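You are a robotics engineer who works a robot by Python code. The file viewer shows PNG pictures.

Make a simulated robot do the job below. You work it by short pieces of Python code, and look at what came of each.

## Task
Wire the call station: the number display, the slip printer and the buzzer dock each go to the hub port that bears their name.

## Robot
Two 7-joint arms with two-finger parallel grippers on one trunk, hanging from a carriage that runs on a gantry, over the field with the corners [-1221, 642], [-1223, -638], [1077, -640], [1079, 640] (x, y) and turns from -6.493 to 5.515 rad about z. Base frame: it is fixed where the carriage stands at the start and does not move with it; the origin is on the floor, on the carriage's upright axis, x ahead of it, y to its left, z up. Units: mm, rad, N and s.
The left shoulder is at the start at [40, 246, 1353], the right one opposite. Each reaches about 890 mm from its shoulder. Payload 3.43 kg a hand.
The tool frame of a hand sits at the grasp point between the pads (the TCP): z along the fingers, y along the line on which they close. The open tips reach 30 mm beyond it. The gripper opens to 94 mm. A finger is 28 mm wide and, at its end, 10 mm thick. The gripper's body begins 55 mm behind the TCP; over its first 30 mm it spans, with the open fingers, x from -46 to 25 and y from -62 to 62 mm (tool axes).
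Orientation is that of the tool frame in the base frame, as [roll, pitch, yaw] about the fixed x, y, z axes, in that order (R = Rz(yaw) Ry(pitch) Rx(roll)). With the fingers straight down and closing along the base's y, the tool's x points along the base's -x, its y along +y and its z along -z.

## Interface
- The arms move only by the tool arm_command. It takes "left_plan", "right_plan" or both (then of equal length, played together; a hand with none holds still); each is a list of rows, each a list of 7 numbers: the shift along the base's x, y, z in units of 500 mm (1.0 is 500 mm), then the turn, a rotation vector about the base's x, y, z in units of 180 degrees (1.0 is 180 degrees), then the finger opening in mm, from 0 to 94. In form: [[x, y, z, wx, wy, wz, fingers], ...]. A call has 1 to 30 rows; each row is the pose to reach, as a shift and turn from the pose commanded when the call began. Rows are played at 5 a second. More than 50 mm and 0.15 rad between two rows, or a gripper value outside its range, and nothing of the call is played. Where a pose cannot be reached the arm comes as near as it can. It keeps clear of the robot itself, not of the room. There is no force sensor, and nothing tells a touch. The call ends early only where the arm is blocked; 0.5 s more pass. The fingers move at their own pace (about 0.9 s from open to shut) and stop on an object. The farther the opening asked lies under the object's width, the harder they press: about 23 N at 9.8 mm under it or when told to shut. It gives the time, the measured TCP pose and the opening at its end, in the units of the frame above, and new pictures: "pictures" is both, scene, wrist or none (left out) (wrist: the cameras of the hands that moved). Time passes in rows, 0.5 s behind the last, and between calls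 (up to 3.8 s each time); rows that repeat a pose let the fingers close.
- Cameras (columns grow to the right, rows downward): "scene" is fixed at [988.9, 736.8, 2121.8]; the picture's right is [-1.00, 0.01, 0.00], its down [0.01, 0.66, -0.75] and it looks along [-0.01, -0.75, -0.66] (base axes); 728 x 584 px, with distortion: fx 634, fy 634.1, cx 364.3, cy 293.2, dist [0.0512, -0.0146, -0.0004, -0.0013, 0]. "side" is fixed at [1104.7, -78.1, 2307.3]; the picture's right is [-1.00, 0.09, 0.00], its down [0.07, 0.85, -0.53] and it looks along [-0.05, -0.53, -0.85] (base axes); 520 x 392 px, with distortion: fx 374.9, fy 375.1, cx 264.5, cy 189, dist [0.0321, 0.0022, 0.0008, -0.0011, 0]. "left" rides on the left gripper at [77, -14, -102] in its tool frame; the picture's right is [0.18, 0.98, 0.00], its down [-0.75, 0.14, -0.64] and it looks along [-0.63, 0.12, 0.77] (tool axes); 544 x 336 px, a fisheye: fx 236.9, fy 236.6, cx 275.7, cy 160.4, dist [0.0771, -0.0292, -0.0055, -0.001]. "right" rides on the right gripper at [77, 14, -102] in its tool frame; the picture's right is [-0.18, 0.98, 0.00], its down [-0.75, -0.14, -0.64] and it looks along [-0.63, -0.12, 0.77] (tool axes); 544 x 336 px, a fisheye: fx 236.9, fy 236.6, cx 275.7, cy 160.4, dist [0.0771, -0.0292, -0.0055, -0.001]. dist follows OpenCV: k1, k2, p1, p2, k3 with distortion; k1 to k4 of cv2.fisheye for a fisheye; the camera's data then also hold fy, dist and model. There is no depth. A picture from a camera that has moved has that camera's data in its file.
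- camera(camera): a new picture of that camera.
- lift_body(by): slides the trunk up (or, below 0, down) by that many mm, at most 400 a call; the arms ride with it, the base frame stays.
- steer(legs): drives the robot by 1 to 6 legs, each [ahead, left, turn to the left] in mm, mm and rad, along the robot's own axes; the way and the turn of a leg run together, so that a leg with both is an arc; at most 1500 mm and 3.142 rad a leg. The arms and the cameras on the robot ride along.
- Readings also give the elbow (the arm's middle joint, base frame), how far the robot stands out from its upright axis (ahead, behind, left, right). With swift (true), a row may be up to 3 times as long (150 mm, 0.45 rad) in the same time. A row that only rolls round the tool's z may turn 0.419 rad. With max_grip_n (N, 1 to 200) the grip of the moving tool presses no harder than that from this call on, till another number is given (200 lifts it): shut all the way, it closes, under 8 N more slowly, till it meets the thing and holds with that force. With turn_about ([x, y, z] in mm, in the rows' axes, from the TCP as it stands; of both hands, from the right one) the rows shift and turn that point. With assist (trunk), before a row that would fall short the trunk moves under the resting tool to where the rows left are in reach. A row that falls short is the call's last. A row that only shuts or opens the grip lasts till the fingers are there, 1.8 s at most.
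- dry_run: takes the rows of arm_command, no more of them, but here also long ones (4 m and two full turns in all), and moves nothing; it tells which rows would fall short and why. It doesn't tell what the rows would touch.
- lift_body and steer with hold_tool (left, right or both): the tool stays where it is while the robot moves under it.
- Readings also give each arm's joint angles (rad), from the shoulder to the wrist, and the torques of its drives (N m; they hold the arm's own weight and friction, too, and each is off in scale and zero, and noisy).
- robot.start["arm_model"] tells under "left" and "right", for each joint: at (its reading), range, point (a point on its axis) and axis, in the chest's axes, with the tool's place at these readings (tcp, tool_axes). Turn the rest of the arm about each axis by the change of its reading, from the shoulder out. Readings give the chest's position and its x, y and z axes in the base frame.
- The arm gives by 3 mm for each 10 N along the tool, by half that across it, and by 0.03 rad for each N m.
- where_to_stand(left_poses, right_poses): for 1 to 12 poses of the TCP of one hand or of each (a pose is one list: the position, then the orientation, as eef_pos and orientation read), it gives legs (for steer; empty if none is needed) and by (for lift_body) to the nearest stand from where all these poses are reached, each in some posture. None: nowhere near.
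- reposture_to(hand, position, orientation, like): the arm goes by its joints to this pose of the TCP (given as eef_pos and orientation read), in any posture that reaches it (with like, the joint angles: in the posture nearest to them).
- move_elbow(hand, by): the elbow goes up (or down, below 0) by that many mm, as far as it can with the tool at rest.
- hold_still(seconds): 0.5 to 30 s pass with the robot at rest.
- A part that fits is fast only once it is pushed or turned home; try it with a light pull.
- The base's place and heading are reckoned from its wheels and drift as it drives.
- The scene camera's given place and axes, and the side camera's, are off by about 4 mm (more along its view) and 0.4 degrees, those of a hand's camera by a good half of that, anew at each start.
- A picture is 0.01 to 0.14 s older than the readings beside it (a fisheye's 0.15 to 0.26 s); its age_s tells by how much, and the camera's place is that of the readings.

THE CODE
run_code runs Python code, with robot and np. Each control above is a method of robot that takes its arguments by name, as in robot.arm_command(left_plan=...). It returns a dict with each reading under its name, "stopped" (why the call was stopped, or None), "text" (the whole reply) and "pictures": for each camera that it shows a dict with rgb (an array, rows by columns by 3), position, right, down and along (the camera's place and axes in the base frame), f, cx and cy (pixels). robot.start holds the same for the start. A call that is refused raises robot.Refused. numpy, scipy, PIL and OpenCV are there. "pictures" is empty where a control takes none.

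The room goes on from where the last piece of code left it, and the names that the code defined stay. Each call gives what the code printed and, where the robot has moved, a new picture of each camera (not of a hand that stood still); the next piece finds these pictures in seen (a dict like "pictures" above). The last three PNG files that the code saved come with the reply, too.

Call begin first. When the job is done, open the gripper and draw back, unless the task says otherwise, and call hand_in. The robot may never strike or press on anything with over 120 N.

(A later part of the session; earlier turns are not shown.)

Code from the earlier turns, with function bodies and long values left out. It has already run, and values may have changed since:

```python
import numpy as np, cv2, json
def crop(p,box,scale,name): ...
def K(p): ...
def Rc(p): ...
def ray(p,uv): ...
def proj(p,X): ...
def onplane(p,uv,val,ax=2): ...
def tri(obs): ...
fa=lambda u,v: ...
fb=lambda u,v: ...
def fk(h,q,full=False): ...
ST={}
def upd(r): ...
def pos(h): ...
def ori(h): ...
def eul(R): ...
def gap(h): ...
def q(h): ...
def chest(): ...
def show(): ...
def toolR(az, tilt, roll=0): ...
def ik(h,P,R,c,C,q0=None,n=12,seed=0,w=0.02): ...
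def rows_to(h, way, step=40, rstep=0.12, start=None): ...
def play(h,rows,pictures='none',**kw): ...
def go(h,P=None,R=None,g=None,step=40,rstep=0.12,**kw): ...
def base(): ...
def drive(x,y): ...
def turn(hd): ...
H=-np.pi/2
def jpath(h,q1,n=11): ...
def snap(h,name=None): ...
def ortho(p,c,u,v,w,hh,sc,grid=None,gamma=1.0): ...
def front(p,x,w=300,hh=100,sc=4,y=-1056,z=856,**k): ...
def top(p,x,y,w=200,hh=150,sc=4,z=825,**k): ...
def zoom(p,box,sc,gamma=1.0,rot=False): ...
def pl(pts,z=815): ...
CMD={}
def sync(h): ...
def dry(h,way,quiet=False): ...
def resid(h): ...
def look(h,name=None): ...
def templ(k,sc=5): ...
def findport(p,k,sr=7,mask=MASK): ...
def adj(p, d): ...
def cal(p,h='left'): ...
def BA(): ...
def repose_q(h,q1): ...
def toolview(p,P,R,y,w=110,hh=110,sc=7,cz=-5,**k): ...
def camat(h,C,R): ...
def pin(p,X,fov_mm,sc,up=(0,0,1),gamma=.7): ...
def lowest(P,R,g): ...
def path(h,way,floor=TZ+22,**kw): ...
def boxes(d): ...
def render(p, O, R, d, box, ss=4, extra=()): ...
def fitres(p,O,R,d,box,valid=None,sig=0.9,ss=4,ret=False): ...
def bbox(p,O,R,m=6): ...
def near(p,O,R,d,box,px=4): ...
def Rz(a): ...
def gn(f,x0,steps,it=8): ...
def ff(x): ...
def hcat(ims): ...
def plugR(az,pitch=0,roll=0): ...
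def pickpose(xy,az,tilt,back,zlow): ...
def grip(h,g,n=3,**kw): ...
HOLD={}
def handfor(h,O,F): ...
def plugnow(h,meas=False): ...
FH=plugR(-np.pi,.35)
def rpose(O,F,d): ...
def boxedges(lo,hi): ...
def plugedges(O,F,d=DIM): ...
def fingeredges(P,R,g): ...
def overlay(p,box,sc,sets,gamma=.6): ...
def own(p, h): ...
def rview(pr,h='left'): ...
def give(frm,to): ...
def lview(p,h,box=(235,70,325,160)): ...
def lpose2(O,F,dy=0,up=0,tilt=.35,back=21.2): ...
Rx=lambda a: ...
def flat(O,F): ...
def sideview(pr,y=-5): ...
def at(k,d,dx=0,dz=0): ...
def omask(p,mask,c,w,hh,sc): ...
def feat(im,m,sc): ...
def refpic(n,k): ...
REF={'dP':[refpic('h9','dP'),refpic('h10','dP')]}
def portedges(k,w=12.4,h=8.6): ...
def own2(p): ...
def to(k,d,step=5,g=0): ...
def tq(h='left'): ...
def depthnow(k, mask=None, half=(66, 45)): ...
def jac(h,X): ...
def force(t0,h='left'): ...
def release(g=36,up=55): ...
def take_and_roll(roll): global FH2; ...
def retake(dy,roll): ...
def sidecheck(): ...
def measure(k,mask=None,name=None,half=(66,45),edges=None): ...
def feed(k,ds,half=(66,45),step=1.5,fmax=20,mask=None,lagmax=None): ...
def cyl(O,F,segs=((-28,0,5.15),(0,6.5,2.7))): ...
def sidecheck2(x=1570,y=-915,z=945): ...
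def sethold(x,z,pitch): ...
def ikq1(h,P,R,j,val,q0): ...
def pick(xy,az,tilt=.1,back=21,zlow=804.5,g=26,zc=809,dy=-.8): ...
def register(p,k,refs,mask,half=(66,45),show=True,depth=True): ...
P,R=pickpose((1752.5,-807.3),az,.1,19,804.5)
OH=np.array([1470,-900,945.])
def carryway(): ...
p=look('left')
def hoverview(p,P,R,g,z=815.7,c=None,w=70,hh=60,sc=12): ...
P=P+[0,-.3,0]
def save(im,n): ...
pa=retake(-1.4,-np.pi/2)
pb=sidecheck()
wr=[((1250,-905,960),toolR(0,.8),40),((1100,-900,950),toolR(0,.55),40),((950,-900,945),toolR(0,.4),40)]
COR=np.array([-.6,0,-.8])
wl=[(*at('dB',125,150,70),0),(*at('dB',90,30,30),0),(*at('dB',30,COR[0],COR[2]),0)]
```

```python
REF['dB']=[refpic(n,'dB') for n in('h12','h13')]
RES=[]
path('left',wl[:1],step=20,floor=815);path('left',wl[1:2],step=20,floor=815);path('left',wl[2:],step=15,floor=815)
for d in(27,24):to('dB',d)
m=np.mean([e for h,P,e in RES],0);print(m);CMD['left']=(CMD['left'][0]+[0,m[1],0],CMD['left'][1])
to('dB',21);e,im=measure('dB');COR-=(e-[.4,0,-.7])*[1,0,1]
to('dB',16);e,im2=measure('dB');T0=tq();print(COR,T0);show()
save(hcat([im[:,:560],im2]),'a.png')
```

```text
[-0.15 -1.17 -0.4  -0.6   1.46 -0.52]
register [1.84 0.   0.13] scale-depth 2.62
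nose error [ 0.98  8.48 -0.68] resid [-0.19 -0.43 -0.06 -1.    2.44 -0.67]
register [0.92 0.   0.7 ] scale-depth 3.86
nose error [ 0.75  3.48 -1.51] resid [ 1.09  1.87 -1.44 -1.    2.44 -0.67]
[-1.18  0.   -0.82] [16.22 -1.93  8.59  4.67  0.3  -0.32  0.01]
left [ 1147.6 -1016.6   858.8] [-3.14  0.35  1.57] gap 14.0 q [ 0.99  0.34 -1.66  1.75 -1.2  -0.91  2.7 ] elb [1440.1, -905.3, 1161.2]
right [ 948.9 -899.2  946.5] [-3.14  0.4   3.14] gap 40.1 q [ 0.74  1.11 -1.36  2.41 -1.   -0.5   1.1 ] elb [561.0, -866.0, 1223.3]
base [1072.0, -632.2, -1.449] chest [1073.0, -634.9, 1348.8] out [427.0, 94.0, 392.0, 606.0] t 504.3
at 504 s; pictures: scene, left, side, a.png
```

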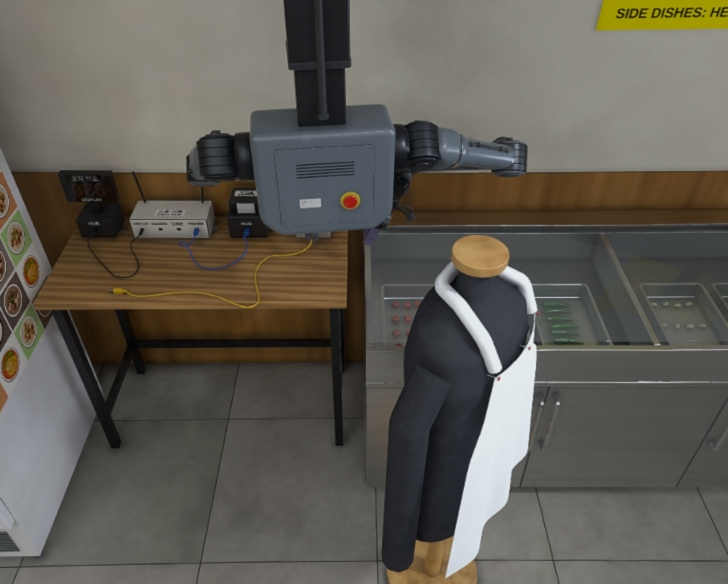

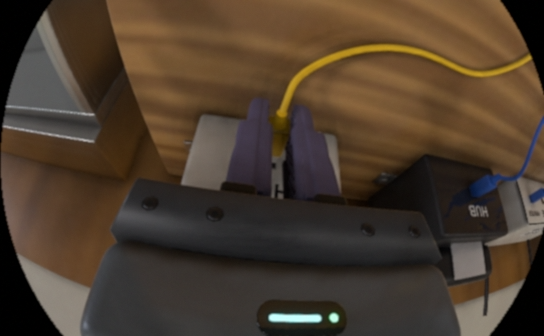

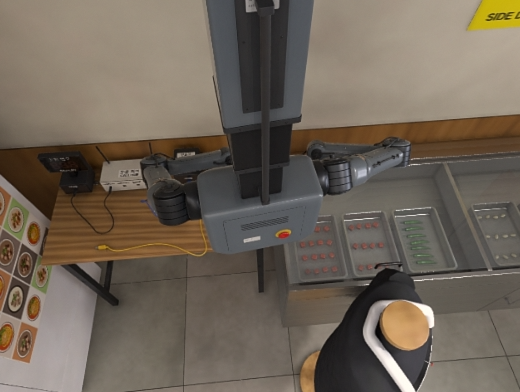

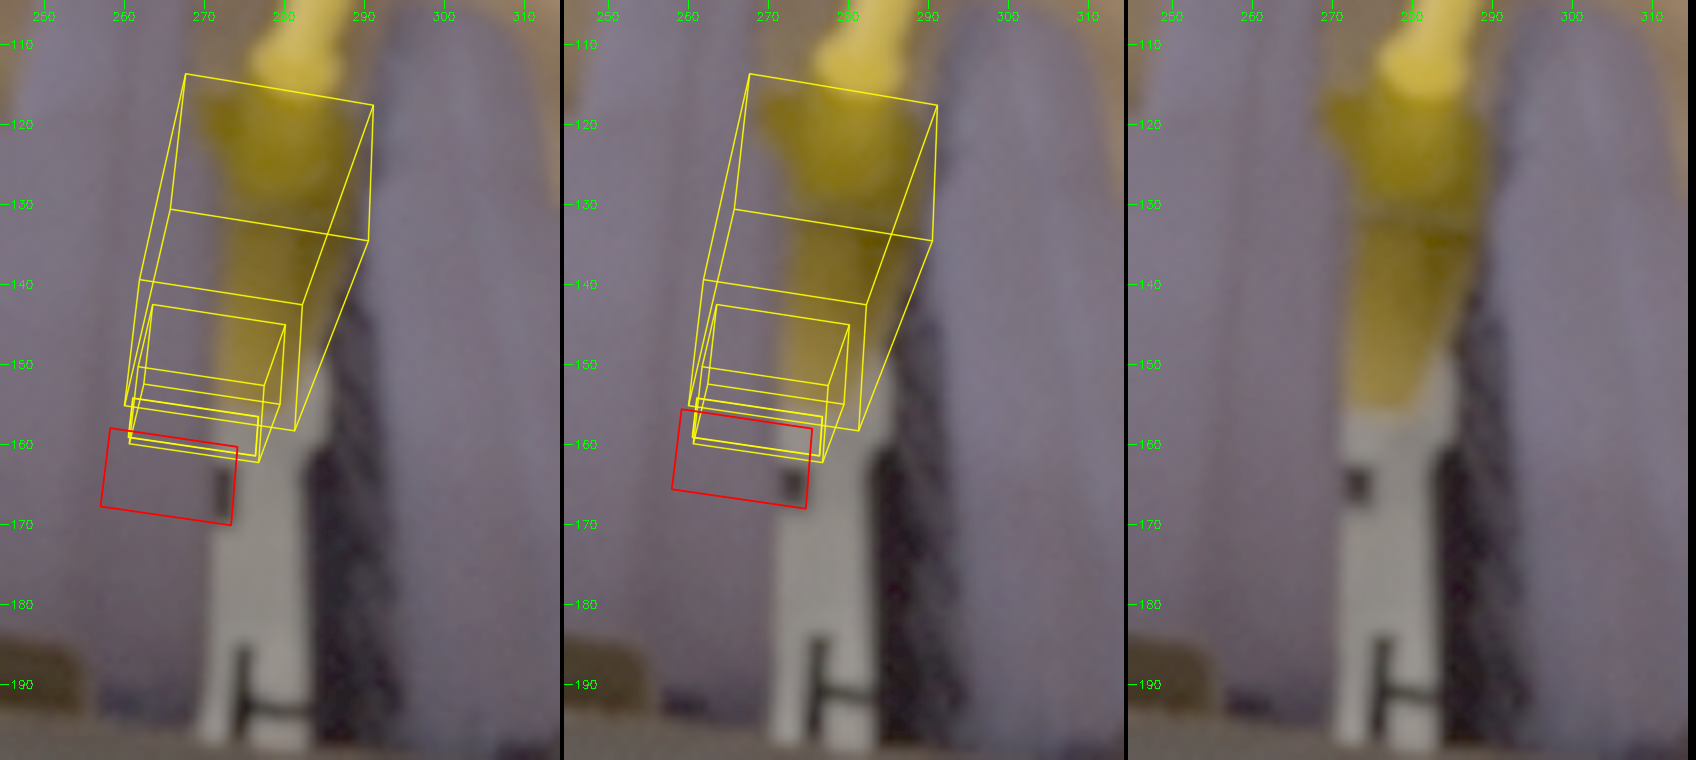

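```python
COR+=[-.3,0,.4]
e=feed('dB',(9,4,0),lagmax=4,step=1.2)
```

```text
cmd 9 at [ 0.07 10.33 -0.02] pic 10.37 resid [ 0.19  1.27 -0.94  3.    0.56 -1.  ] F [-0.64 -1.54  1.28] gap 14.0
cmd 4 at [0.18 7.   0.66] pic 5.98 resid [-0.01  2.87 -1.84  7.   -0.57 -2.6 ] F [-0.38 -3.12  2.46] gap 14.0
cmd 0 at [0.12 5.12 0.33] pic 4.61 resid [-0.11  4.97 -1.14  8.   -2.45 -1.93] F [-1.89 -8.1  -0.41] gap 14.0
at 510 s; pictures: scene, left, side, c.png
```

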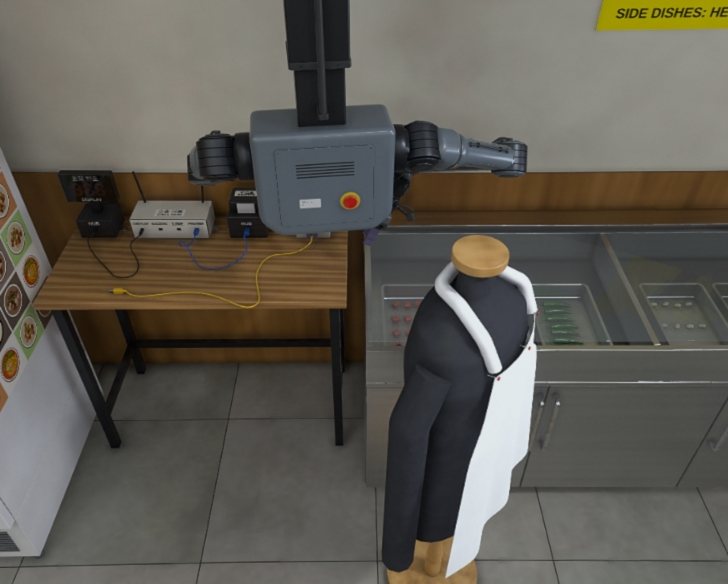

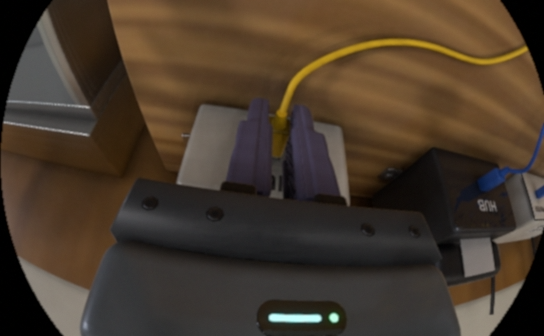

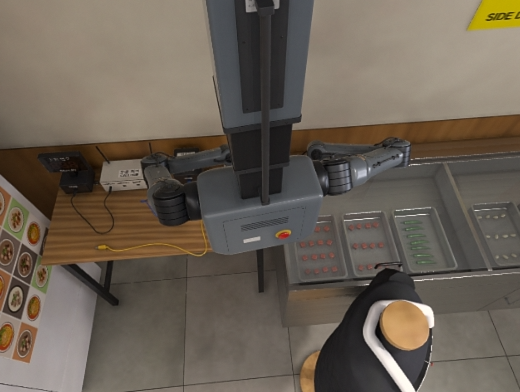

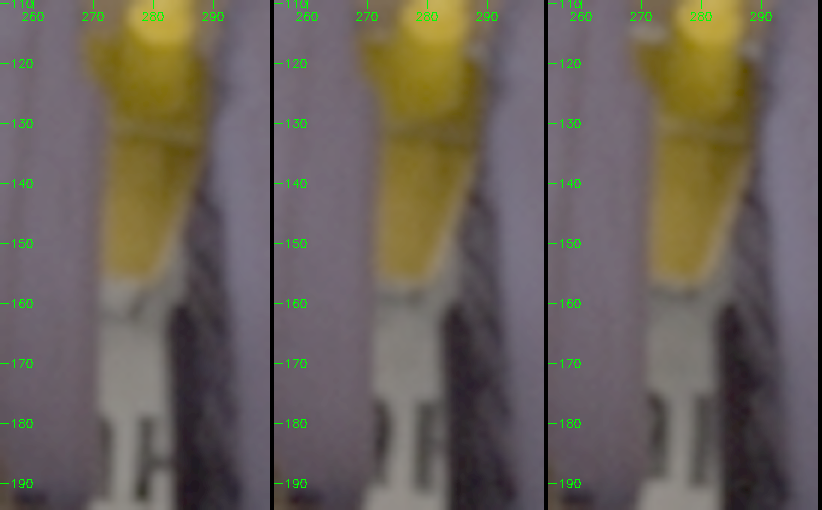

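```python
e=feed('dB',(-2,-4,-6,-8),step=1,fmax=19)
```

```text
cmd -2 at [0.13 4.29 0.17] pic 4.03 resid [-1.01  6.07 -0.34 11.    1.48 -4.33] F [ -1.42 -10.12  -1.24] gap 14.0
cmd -4 at [0.16 3.33 0.06] pic 3.23 resid [ 0.69  7.07 -0.64 13.    1.48 -4.33] F [ -1.1  -12.27  -1.89] gap 14.0
cmd -6 at [ 0.16 -0.06  0.24] pic -0.42 resid [ 0.39  5.77 -1.24  9.    0.56 -0.99] F [-1.25 -9.08  0.4 ] gap 14.0
cmd -8 at [ 0.15 -0.12  0.32] pic -0.58 resid [ 0.39  7.67 -1.24 11.   -0.56 -0.6 ] F [ -1.76 -11.62  -0.76] gap 14.0
at 514 s; pictures: scene, left, side, c.png
```

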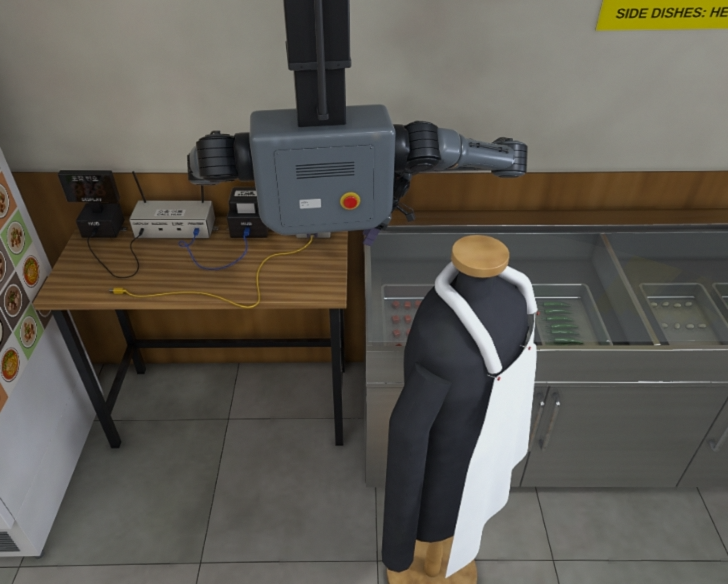

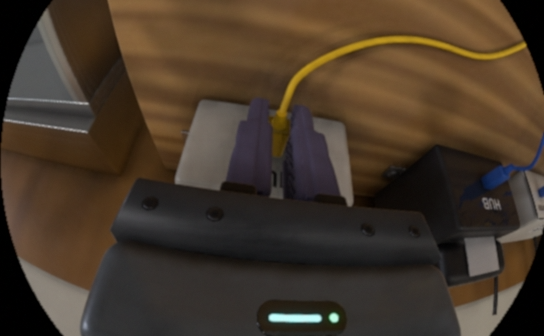

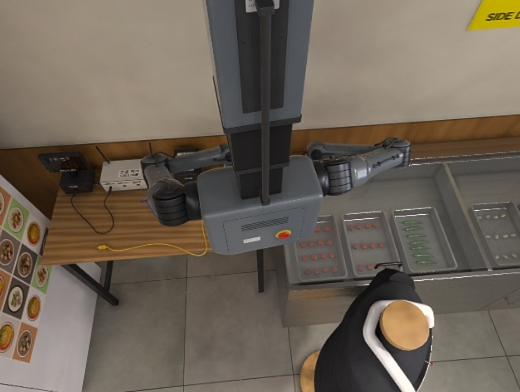

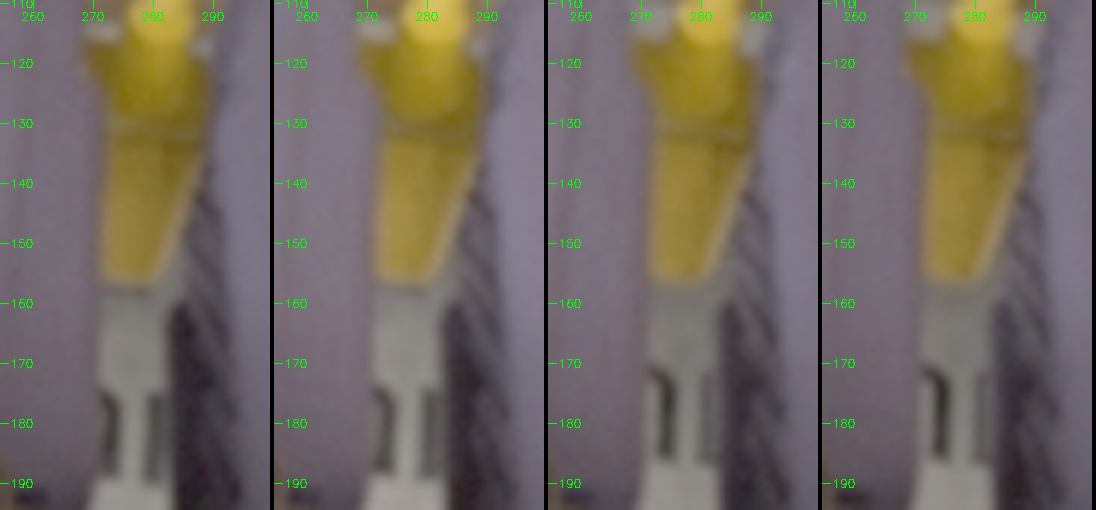

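```python
e=feed('dB',(3,-4,-1));assert abs(e[1])<1
release();pd=look('left','d5');save(zoom(pd,(205,50,345,160),7,.6),'b.png')
path('left',[((1200,-960,945),toolR(H,.35),40),((1450,-930,950),toolR(H,.3),40),((1700,-840,930),toolR(-1.0,.15),50)],step=35);show()
P,R=pickpose((1751,-780),0.02,.1,20,804.5)
dry('left',[(P+[0,0,30],R,40),(P,R,30)])
```

```text
cmd 3 at [ 0.14 -0.03  0.44] pic -0.7 resid [ 0.39 -3.03 -1.64 -0.    0.56  2.  ] F [0.73 6.57 6.1 ] gap 14.0
cmd -4 at [ 0.1  -0.02  0.51] pic -0.77 resid [ 0.29  3.87 -1.44  6.    0.56 -1.  ] F [-2.09 -3.23  1.84] gap 14.0
cmd -1 at [ 0.19 -0.02  0.39] pic -0.6 resid [ 0.39  0.87 -1.44  6.    0.56 -1.  ] F [-0.26 -0.39  2.25] gap 14.0
left hand would fall short: row 1, 2, 3 (row 1: joint 5, 7 at its end (1 is at the shoulder); short by 20.0 mm and 0.0 rad; another posture of the arm reaches the last pose; with assist the robot looks for a place from which the rows are in reach)
Traceback (most recent call last):
  File "code103", line 4, in <module>
    path('left',[((1200,-960,945),toolR(H,.35),40),((1450,-930,950),toolR(H,.3),40),((1700,-840,930),toolR(-1.0,.15),50)],step=35);show()
    ~~~~^^^^^^^^^^^^^^^^^^^^^^^^^^^^^^^^^^^^^^^^^^^^^^^^^^^^^^^^^^^^^^^^^^^^^^^^^^^^^^^^^^^^^^^^^^^^^^^^^^^^^^^^^^^^^^^^^^^^^^^^^^
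  File "code29", line 14, in path
    return _path(h,way,**kw)
  File "code18", line 14, in path
    if check and not dry(h,way,True): raise RuntimeError('dry run failed')
                                      ^^^^^^^^^^^^^^^^^^^^^^^^^^^^^^^^^^^^
RuntimeError: dry run failed
at 522 s; pictures: scene, left, side, c.png, b.png
```

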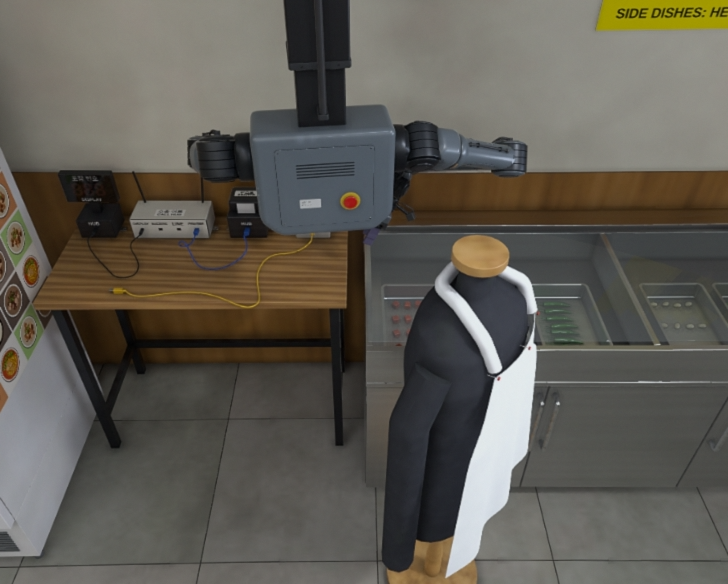

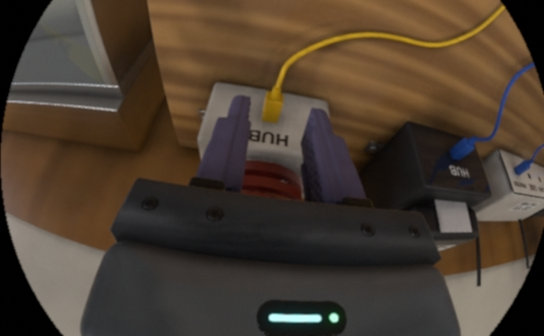

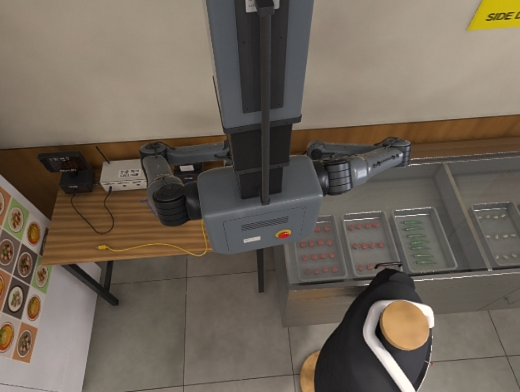

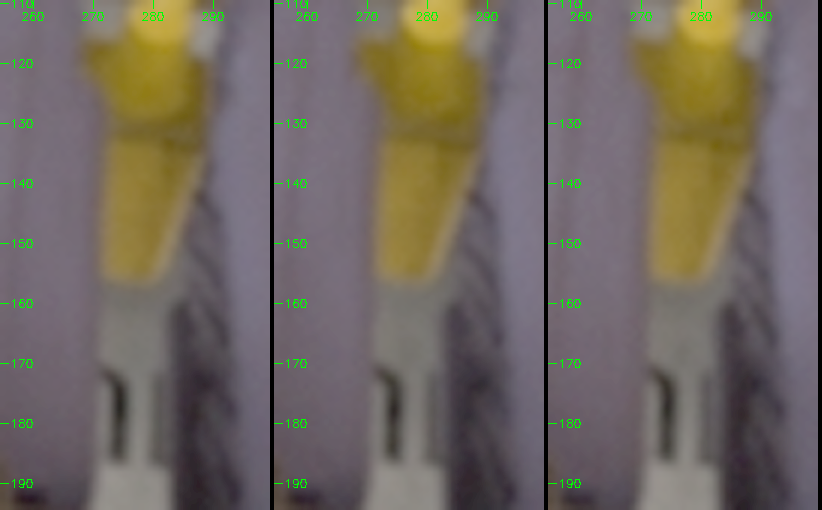

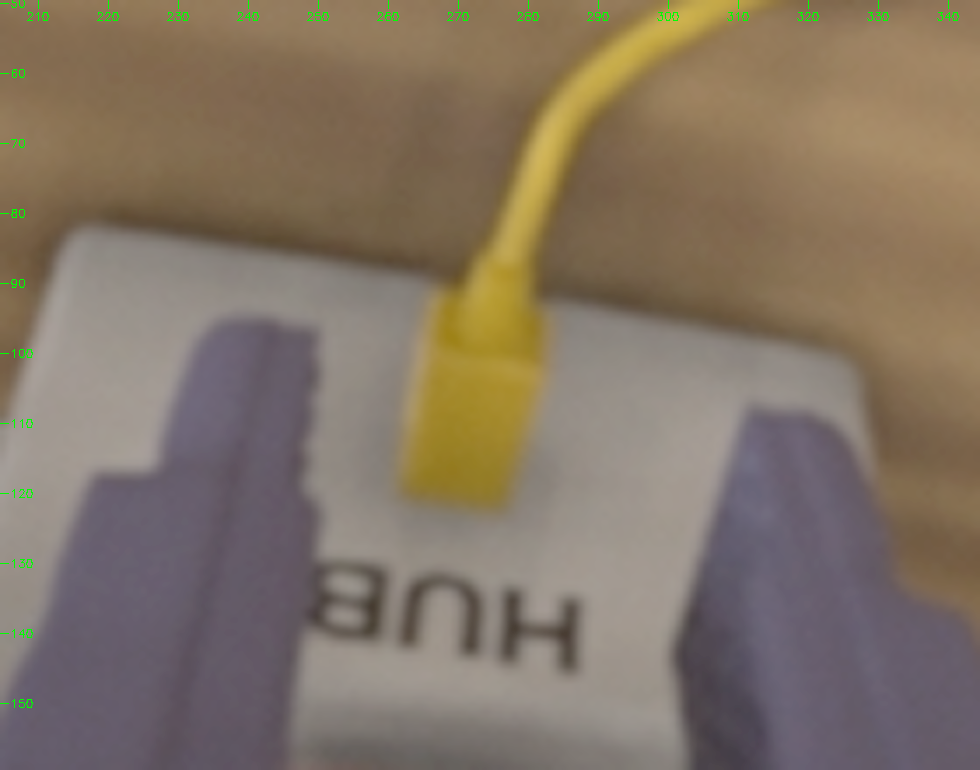

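```python
show()
for w in [[((1230,-985,910),toolR(H-.25,.5),40),((1450,-950,935),toolR(H-.1,.4),40),((1700,-840,930),toolR(-1.0,.15),50)],
          [((1250,-990,915),toolR(H-.3,.35,-.2),40),((1450,-950,935),toolR(H,.35),40),((1700,-840,930),toolR(-1.0,.15),50)]]:
    if dry('left',w):
        path('left',w,step=30);break
show()
P,R=pickpose((1751,-780),0.02,.1,20,804.5)
dry('left',[(P+[0,0,30],R,40),(P,R,30)])
```

```text
left [ 1145.5 -1006.2   913.1] [-3.14  0.34  1.57] gap 36.1 q [ 1.13  0.32 -1.69  1.89 -1.4  -0.82  2.99] elb [1434.3, -931.1, 1204.3]
right [ 949.3 -899.5  947.2] [-3.14  0.4   3.14] gap 40.1 q [ 0.75  1.11 -1.36  2.41 -1.   -0.5   1.1 ] elb [560.9, -859.8, 1221.4]
base [1072.0, -632.2, -1.449] chest [1073.8, -634.4, 1349.4] out [407.0, 94.0, 382.0, 606.0] t 522.5
every row is in reach
left [1699.6 -839.1  930.2] [-3.14  0.15  2.15] gap 49.9 q [ 1.2   1.77 -1.78  1.84 -0.86 -0.15  2.06] elb [1654.6, -564.2, 1351.0]
right [ 949.2 -899.6  947.2] [-3.14  0.4   3.14] gap 40.1 q [ 0.78  1.12 -1.38  2.42 -1.01 -0.49  1.12] elb [559.8, -866.2, 1224.3]
base [1072.0, -632.2, -1.449] chest [1073.9, -635.6, 1344.5] out [332.0, 94.0, 648.0, 606.0] t 527.1
every row is in reach
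at 527 s; pictures: scene, left, side
```

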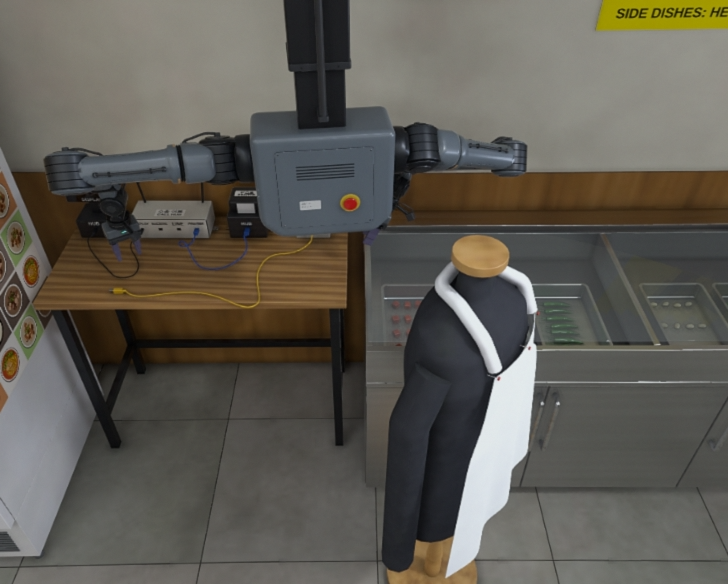

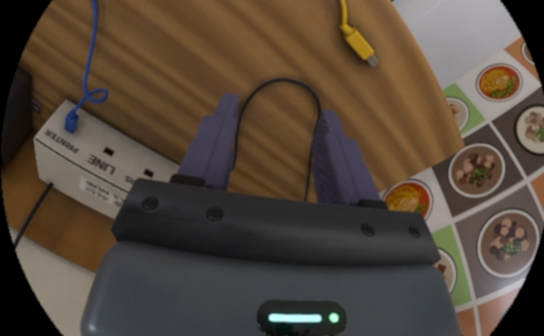

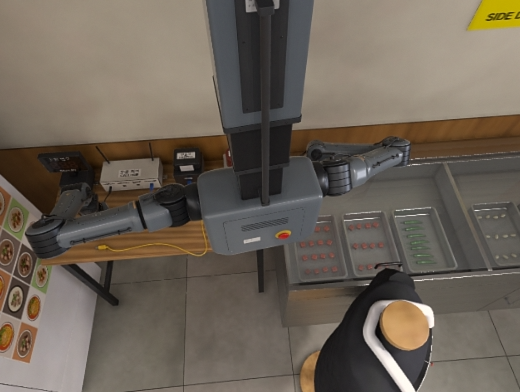

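```python
Pn,Rn=P+[0,-35,95],toolR(-.4,.1)
qn,er=ikq1('left',Pn,Rn,0,-.6,np.array([-.6,1.4,.2,1.7,-1.1,-.3,2.5]));print(qn,er);jpath('left',qn,6)
c,C=chest();qa=q('left');X=np.array([c+C@fk('left',qa+(qn-qa)*a)[0] for a in np.linspace(0,1,11)]);assert X[:,2].min()>900 and X[:,1].min()>-960 and er<1e-3
for a in(.25,.5,.75,1.):repose_q('left',qa+(qn-qa)*a)
path('right',[((1100,-900,950),toolR(0,.55),40),((1280,-900,975),toolR(0,.85),40)],step=30)
path('left',[(P+[0,0,40],R,36)]);path('left',[(P+[0,0,18],R,36)],floor=802,step=8)
p=look('left');print(resid('left'),q('left'))
save(hcat([hoverview(p,P,R,26),zoom(p,(235,70,335,160),8,.6)]),'a.png')
```

```text
[-0.67  1.05  0.67  1.67 -1.47 -0.48  2.36] 0.00048484241561536377
0.0 [1700. -841.  930.] wrist [1685. -817. 1118.] elb [1655. -570. 1351.]
0.2 [1689. -909.  950.] wrist [1664. -884. 1137.] elb [1662. -621. 1342.]
0.4 [1656. -955.  949.] wrist [1635. -927. 1135.] elb [1661. -649. 1306.]
0.6 [1640. -961.  938.] wrist [1627. -932. 1125.] elb [1652. -643. 1259.]
0.8 [1665. -918.  927.] wrist [1655. -895. 1115.] elb [1637. -603. 1221.]
1.0 [1728. -815.  931.] wrist [1711. -808. 1120.] elb [1616. -535. 1211.]
Traceback (most recent call last):
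  File "code105", line 4, in <module>
    c,C=chest();qa=q('left');X=np.array([c+C@fk('left',qa+(qn-qa)*a)[0] for a in np.linspace(0,1,11)]);assert X[:,2].min()>900 and X[:,1].min()>-960 and er<1e-3
                                                                                                              ^^^^^^^^^^^^^^^^^^^^^^^^^^^^^^^^^^^^^^^^^^^^^^^^^^
AssertionError
at 527 s; pictures: none, as the robot has not moved
```

```python
qn=np.array([-0.45,1.39,0.12,1.70,-1.18,-0.26,2.49]);jpath('left',qn,6)
c,C=chest();qa=q('left');X=np.array([c+C@fk('left',qa+(qn-qa)*a)[0] for a in np.linspace(0,1,11)]);assert X[:,2].min()>900 and X[:,1].min()>-970
for a in(.33,.66,1.):repose_q('left',qa+(qn-qa)*a)
path('right',[((1100,-900,950),toolR(0,.55),40),((1280,-900,975),toolR(0,.85),40)],step=30)
assert dry('left',[(P+[0,-20,80],R,36),(P+[0,0,40],R,36),(P,R,30)])
path('left',[(P+[0,-20,80],R,36),(P+[0,0,40],R,36)]);path('left',[(P+[0,0,18],R,36)],floor=802,step=8)
p=look('left');print(resid('left'),q('left'))
save(hcat([hoverview(p,P,R,26),zoom(p,(235,70,335,160),8,.6)]),'a.png')
```

```text
0.0 [1700. -841.  930.] wrist [1685. -817. 1118.] elb [1655. -570. 1351.]
0.2 [1704. -875.  945.] wrist [1681. -854. 1132.] elb [1660. -601. 1355.]
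0.4 [1692. -905.  946.] wrist [1668. -885. 1133.] elb [1663. -625. 1343.]
0.6 [1677. -922.  938.] wrist [1657. -903. 1126.] elb [1662. -636. 1321.]
0.8 [1671. -920.  928.] wrist [1657. -903. 1117.] elb [1660. -631. 1297.]
1.0 [1684. -897.  922.] wrist [1672. -884. 1111.] elb [1655. -609. 1279.]
left resid [-0.22  0.1   0.52  0.04 -2.08 -3.44] [ 0.95  1.63 -1.45  1.79 -0.98 -0.2   2.18]
left resid [ 0.24  0.04 -1.29  2.83 -0.68  1.72] [ 0.13  1.52 -0.55  1.75 -1.07 -0.22  2.34]
left resid [-0.8  -0.72 -0.83 -2.29 -0.19  2.12] [-0.46  1.39  0.12  1.7  -1.17 -0.26  2.49]
every row is in reach
[ 1.19 -1.94  0.25 -3.66  3.93  0.24] [-0.74  1.07  0.45  1.56 -1.15 -0.44  2.66]
at 540 s; pictures: scene, right, left, side, a.png
```

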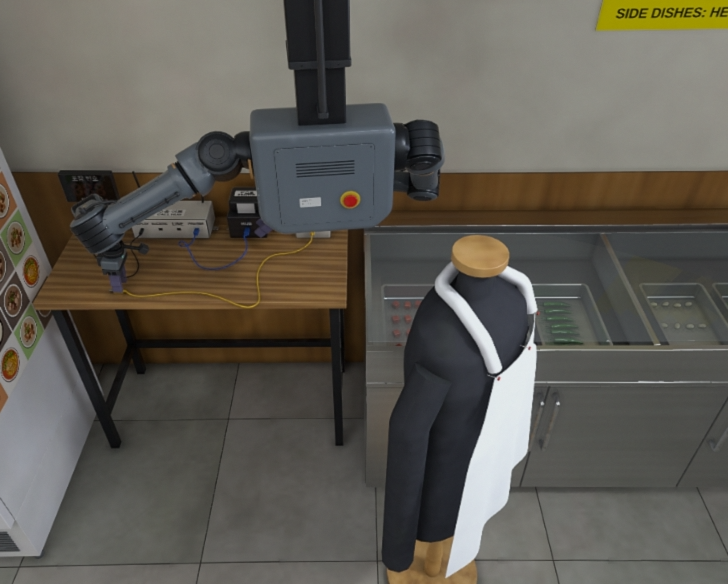

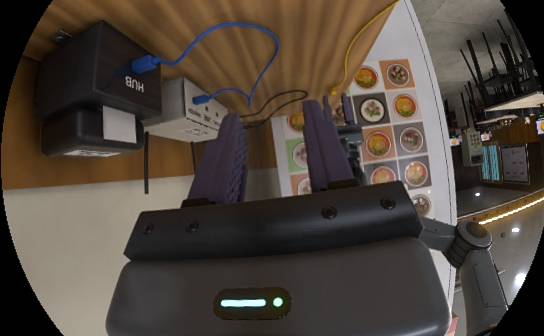

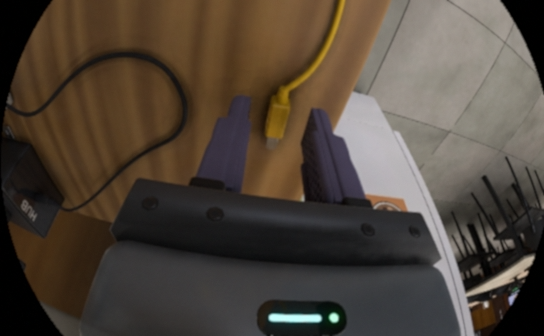

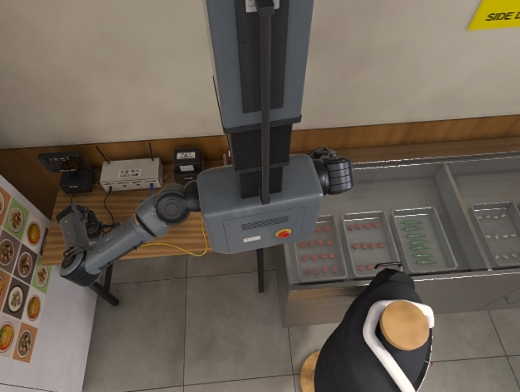

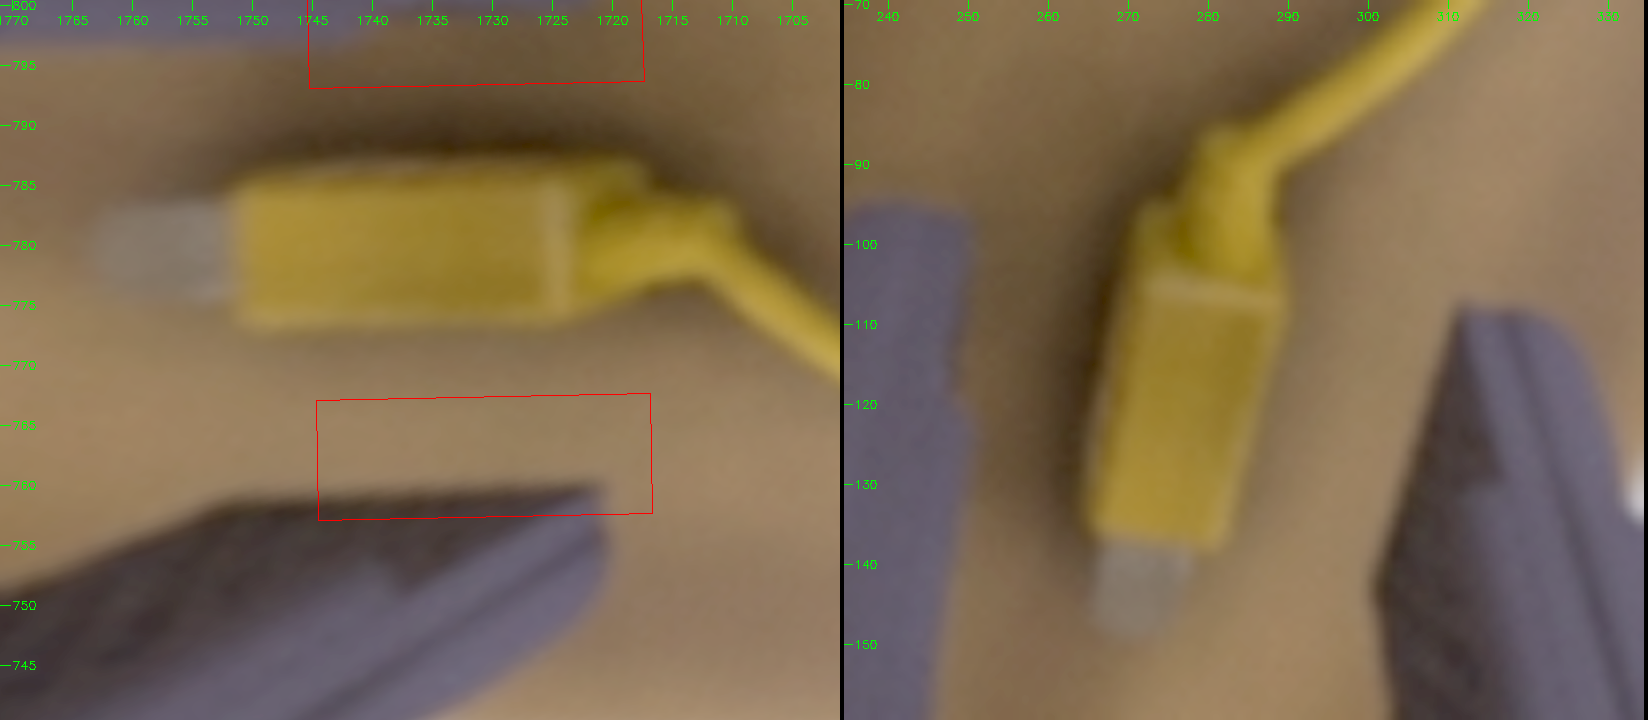

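```python
P=P+[0,.7,0]
path('left',[(P+[0,0,8],R,28),(P,R,28)],floor=802,step=5);print(resid('left'))
grip('left',0);print(gap('left'));assert 11<gap('left')<13
HOLD['left']=(R.T@(np.array([1751.5,-779.3,808.5])-P)*[1,0,1]+[-1,0,0],R.T@plugR(.02));print(HOLD['left'][0])
path('left',[(P+[0,-10,55],R,0)],step=12,floor=802);pb=look('left')
im0=overlay(own2(pb),(245,80,315,170),8,[(plugedges(*plugnow('left',1)),(255,0,0))])
path('right',[(*rpose(OH,FH,80),26)])
path('left',[(*handfor('left',(1720,-880,910),plugR(-.6)),0),(*handfor('left',(1600,-945,935),plugR(H,.2)),0)],step=20,rstep=.09)
path('left',[(*handfor('left',(1510,-925,945),plugR(-2.4,.3)),0),(*handfor('left',OH,FH),0)],step=20,rstep=.09)
path('right',[(*rpose(OH,FH,22),24)],step=15);pr=look('right');pb=look('left');show();print(resid('left'),resid('right'))
save(hcat([im0,zoom(pb,(245,80,315,170),8,.6),rview(pr)]),'a.png')
```

```text
[-1.31  0.26  1.25 -2.66  3.95  1.34]
12.0
[-21.66   0.    29.46]
left [1502.3 -899.8  962.7] [-3.14  0.45 -0.  ] gap 12.0 q [-0.78  1.69  0.23  1.98 -0.89  0.29  0.33] elb [1662.7, -657.9, 1363.4]
right [1418.1 -899.6  965.1] [-3.13  1.22 -3.13] gap 24.1 q [ 0.59  0.02 -1.47  1.51 -0.2  -0.28  0.61] elb [878.7, -890.1, 1066.5]
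base [1072.0, -632.2, -1.449] chest [1073.2, -634.7, 1348.5] out [378.0, 94.0, 653.0, 306.0] t 556.6
[-0.01  0.2   0.6   1.43 -1.   -2.69] [-0.23  0.4   1.24 -2.94 -0.22  2.52]
at 557 s; pictures: scene, right, left, side, a.png
```

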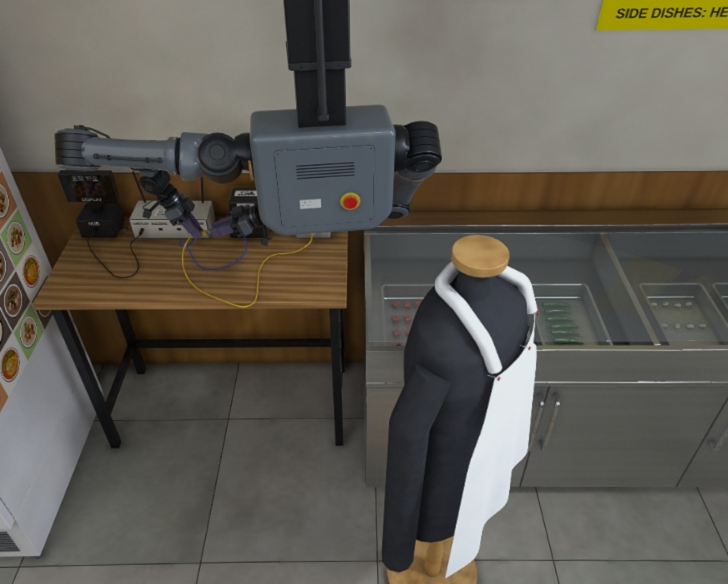

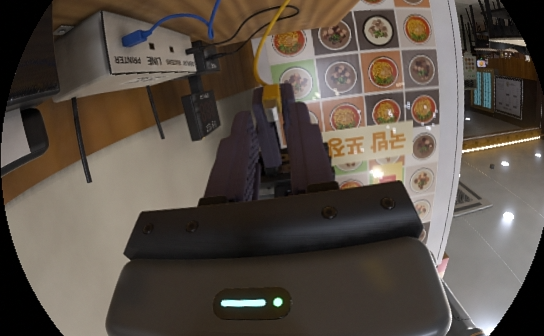

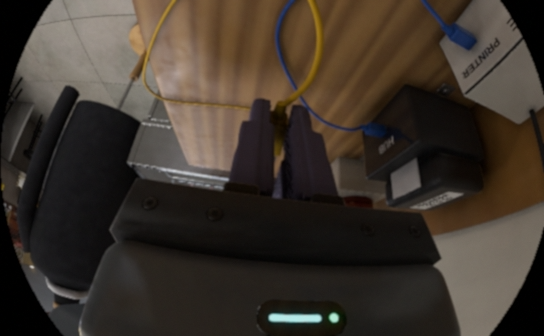

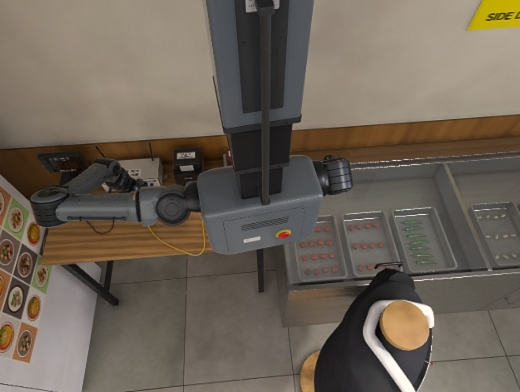

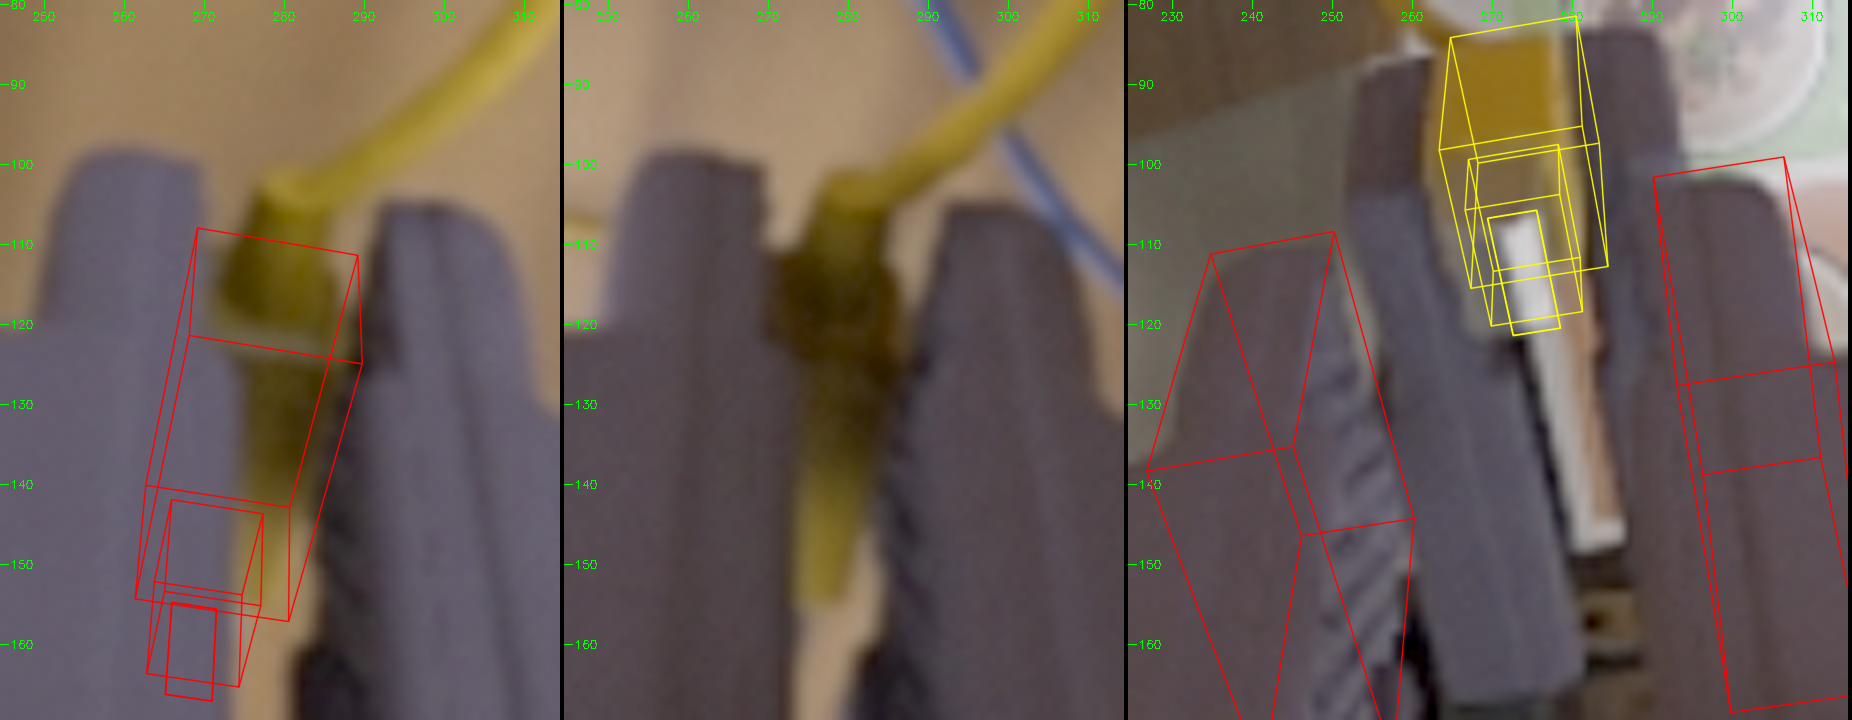

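```python
take_and_roll(np.pi/2);show()
```

```text
gaps 12.0 12.0
Traceback (most recent call last):
  File "code108", line 1, in <module>
    take_and_roll(np.pi/2);show()
    ~~~~~~~~~~~~~^^^^^^^^^
  File "code57", line 5, in take_and_roll
    grip('right',0);print('gaps',gap('right'),gap('left'));assert 6<gap('right')<8.3
                                                                  ^^^^^^^^^^^^^^^^^^
AssertionError
at 560 s; pictures: scene, right, side
```

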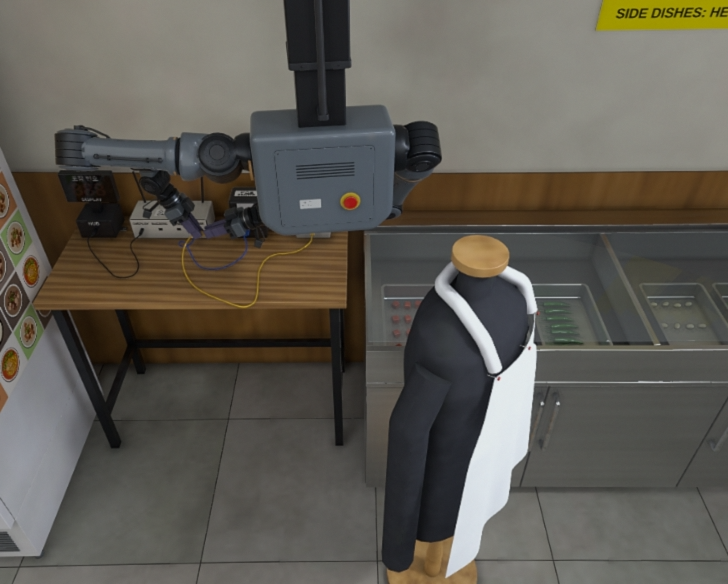

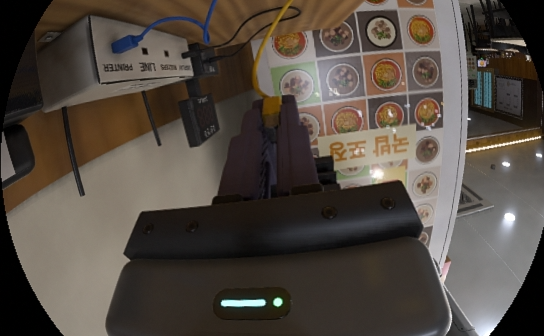

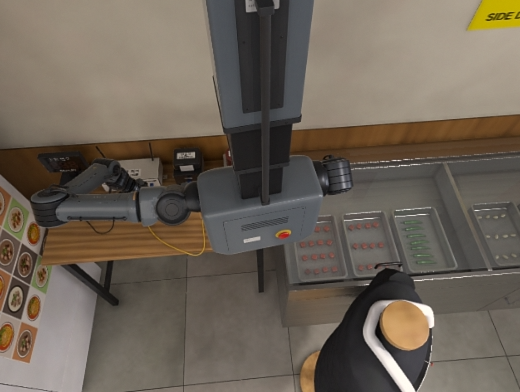

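```python
grip('right',22);path('right',[(*rpose(OH,FH,1),22)],step=4);pr0=look('right');im0=rview(pr0)
grip('right',0);print('gaps',gap('right'),gap('left'));pr1=look('right');pb=look('left')
save(hcat([im0,zoom(pr1,(235,80,305,170),8,.6),zoom(pb,(245,80,315,170),8,.6)]),'a.png')
```

```text
gaps 7.1 12.0
at 566 s; pictures: scene, right, side, a.png
```

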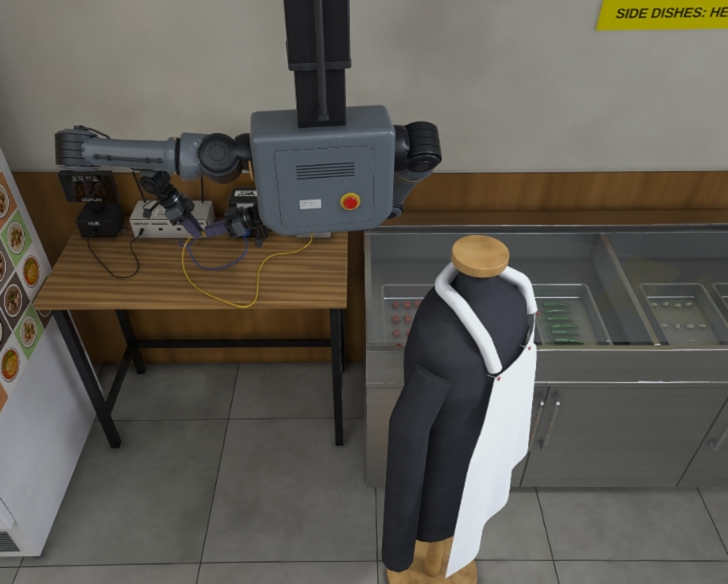

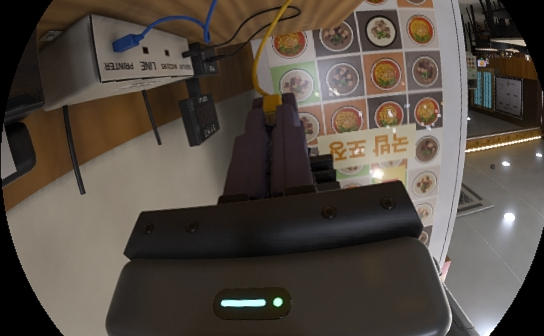

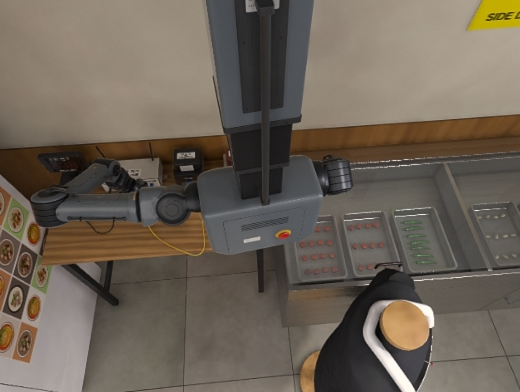

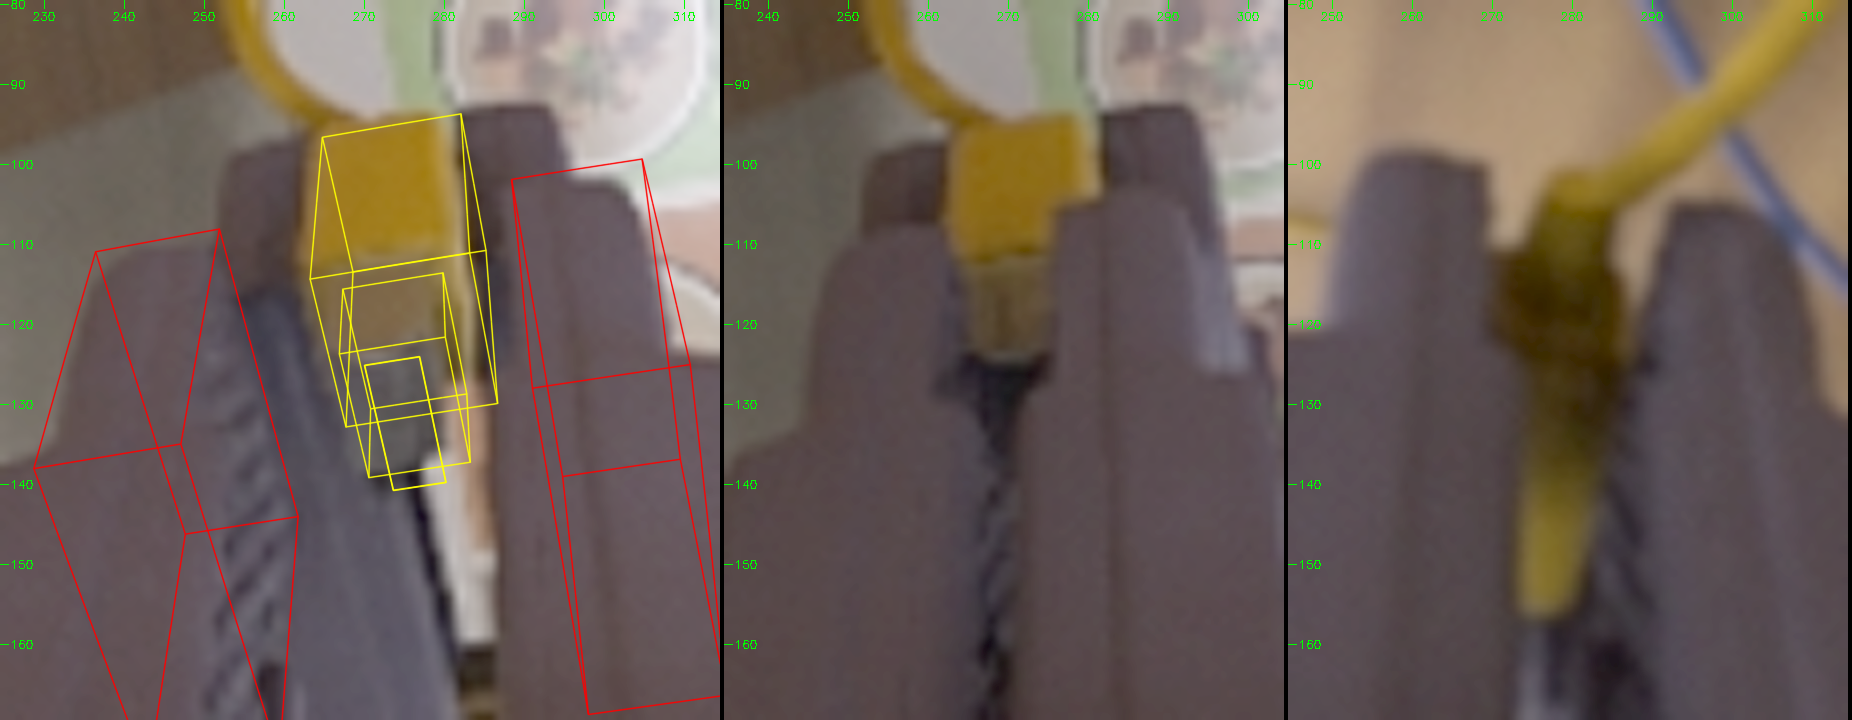

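```python
print(OH,FH,HOLD,gap('left'),gap('right'))
```

```text
[1470. -900.  945.] [[-0.94  0.    0.34]
 [-0.   -1.    0.  ]
 [ 0.34  0.    0.94]] {'left': (array([-21.66,   0.  ,  29.46]), array([[-1. ,  0. , -0.1],
       [-0. ,  1. ,  0. ],
       [ 0.1,  0. , -1. ]])), 'right': (array([-0.,  0., 32.]), array([[ 0., -0., -1.],
       [-0., -1., -0.],
       [-1.,  0., -0.]]))} 12.0 7.1
at 566 s; pictures: none, as the robot has not moved
```

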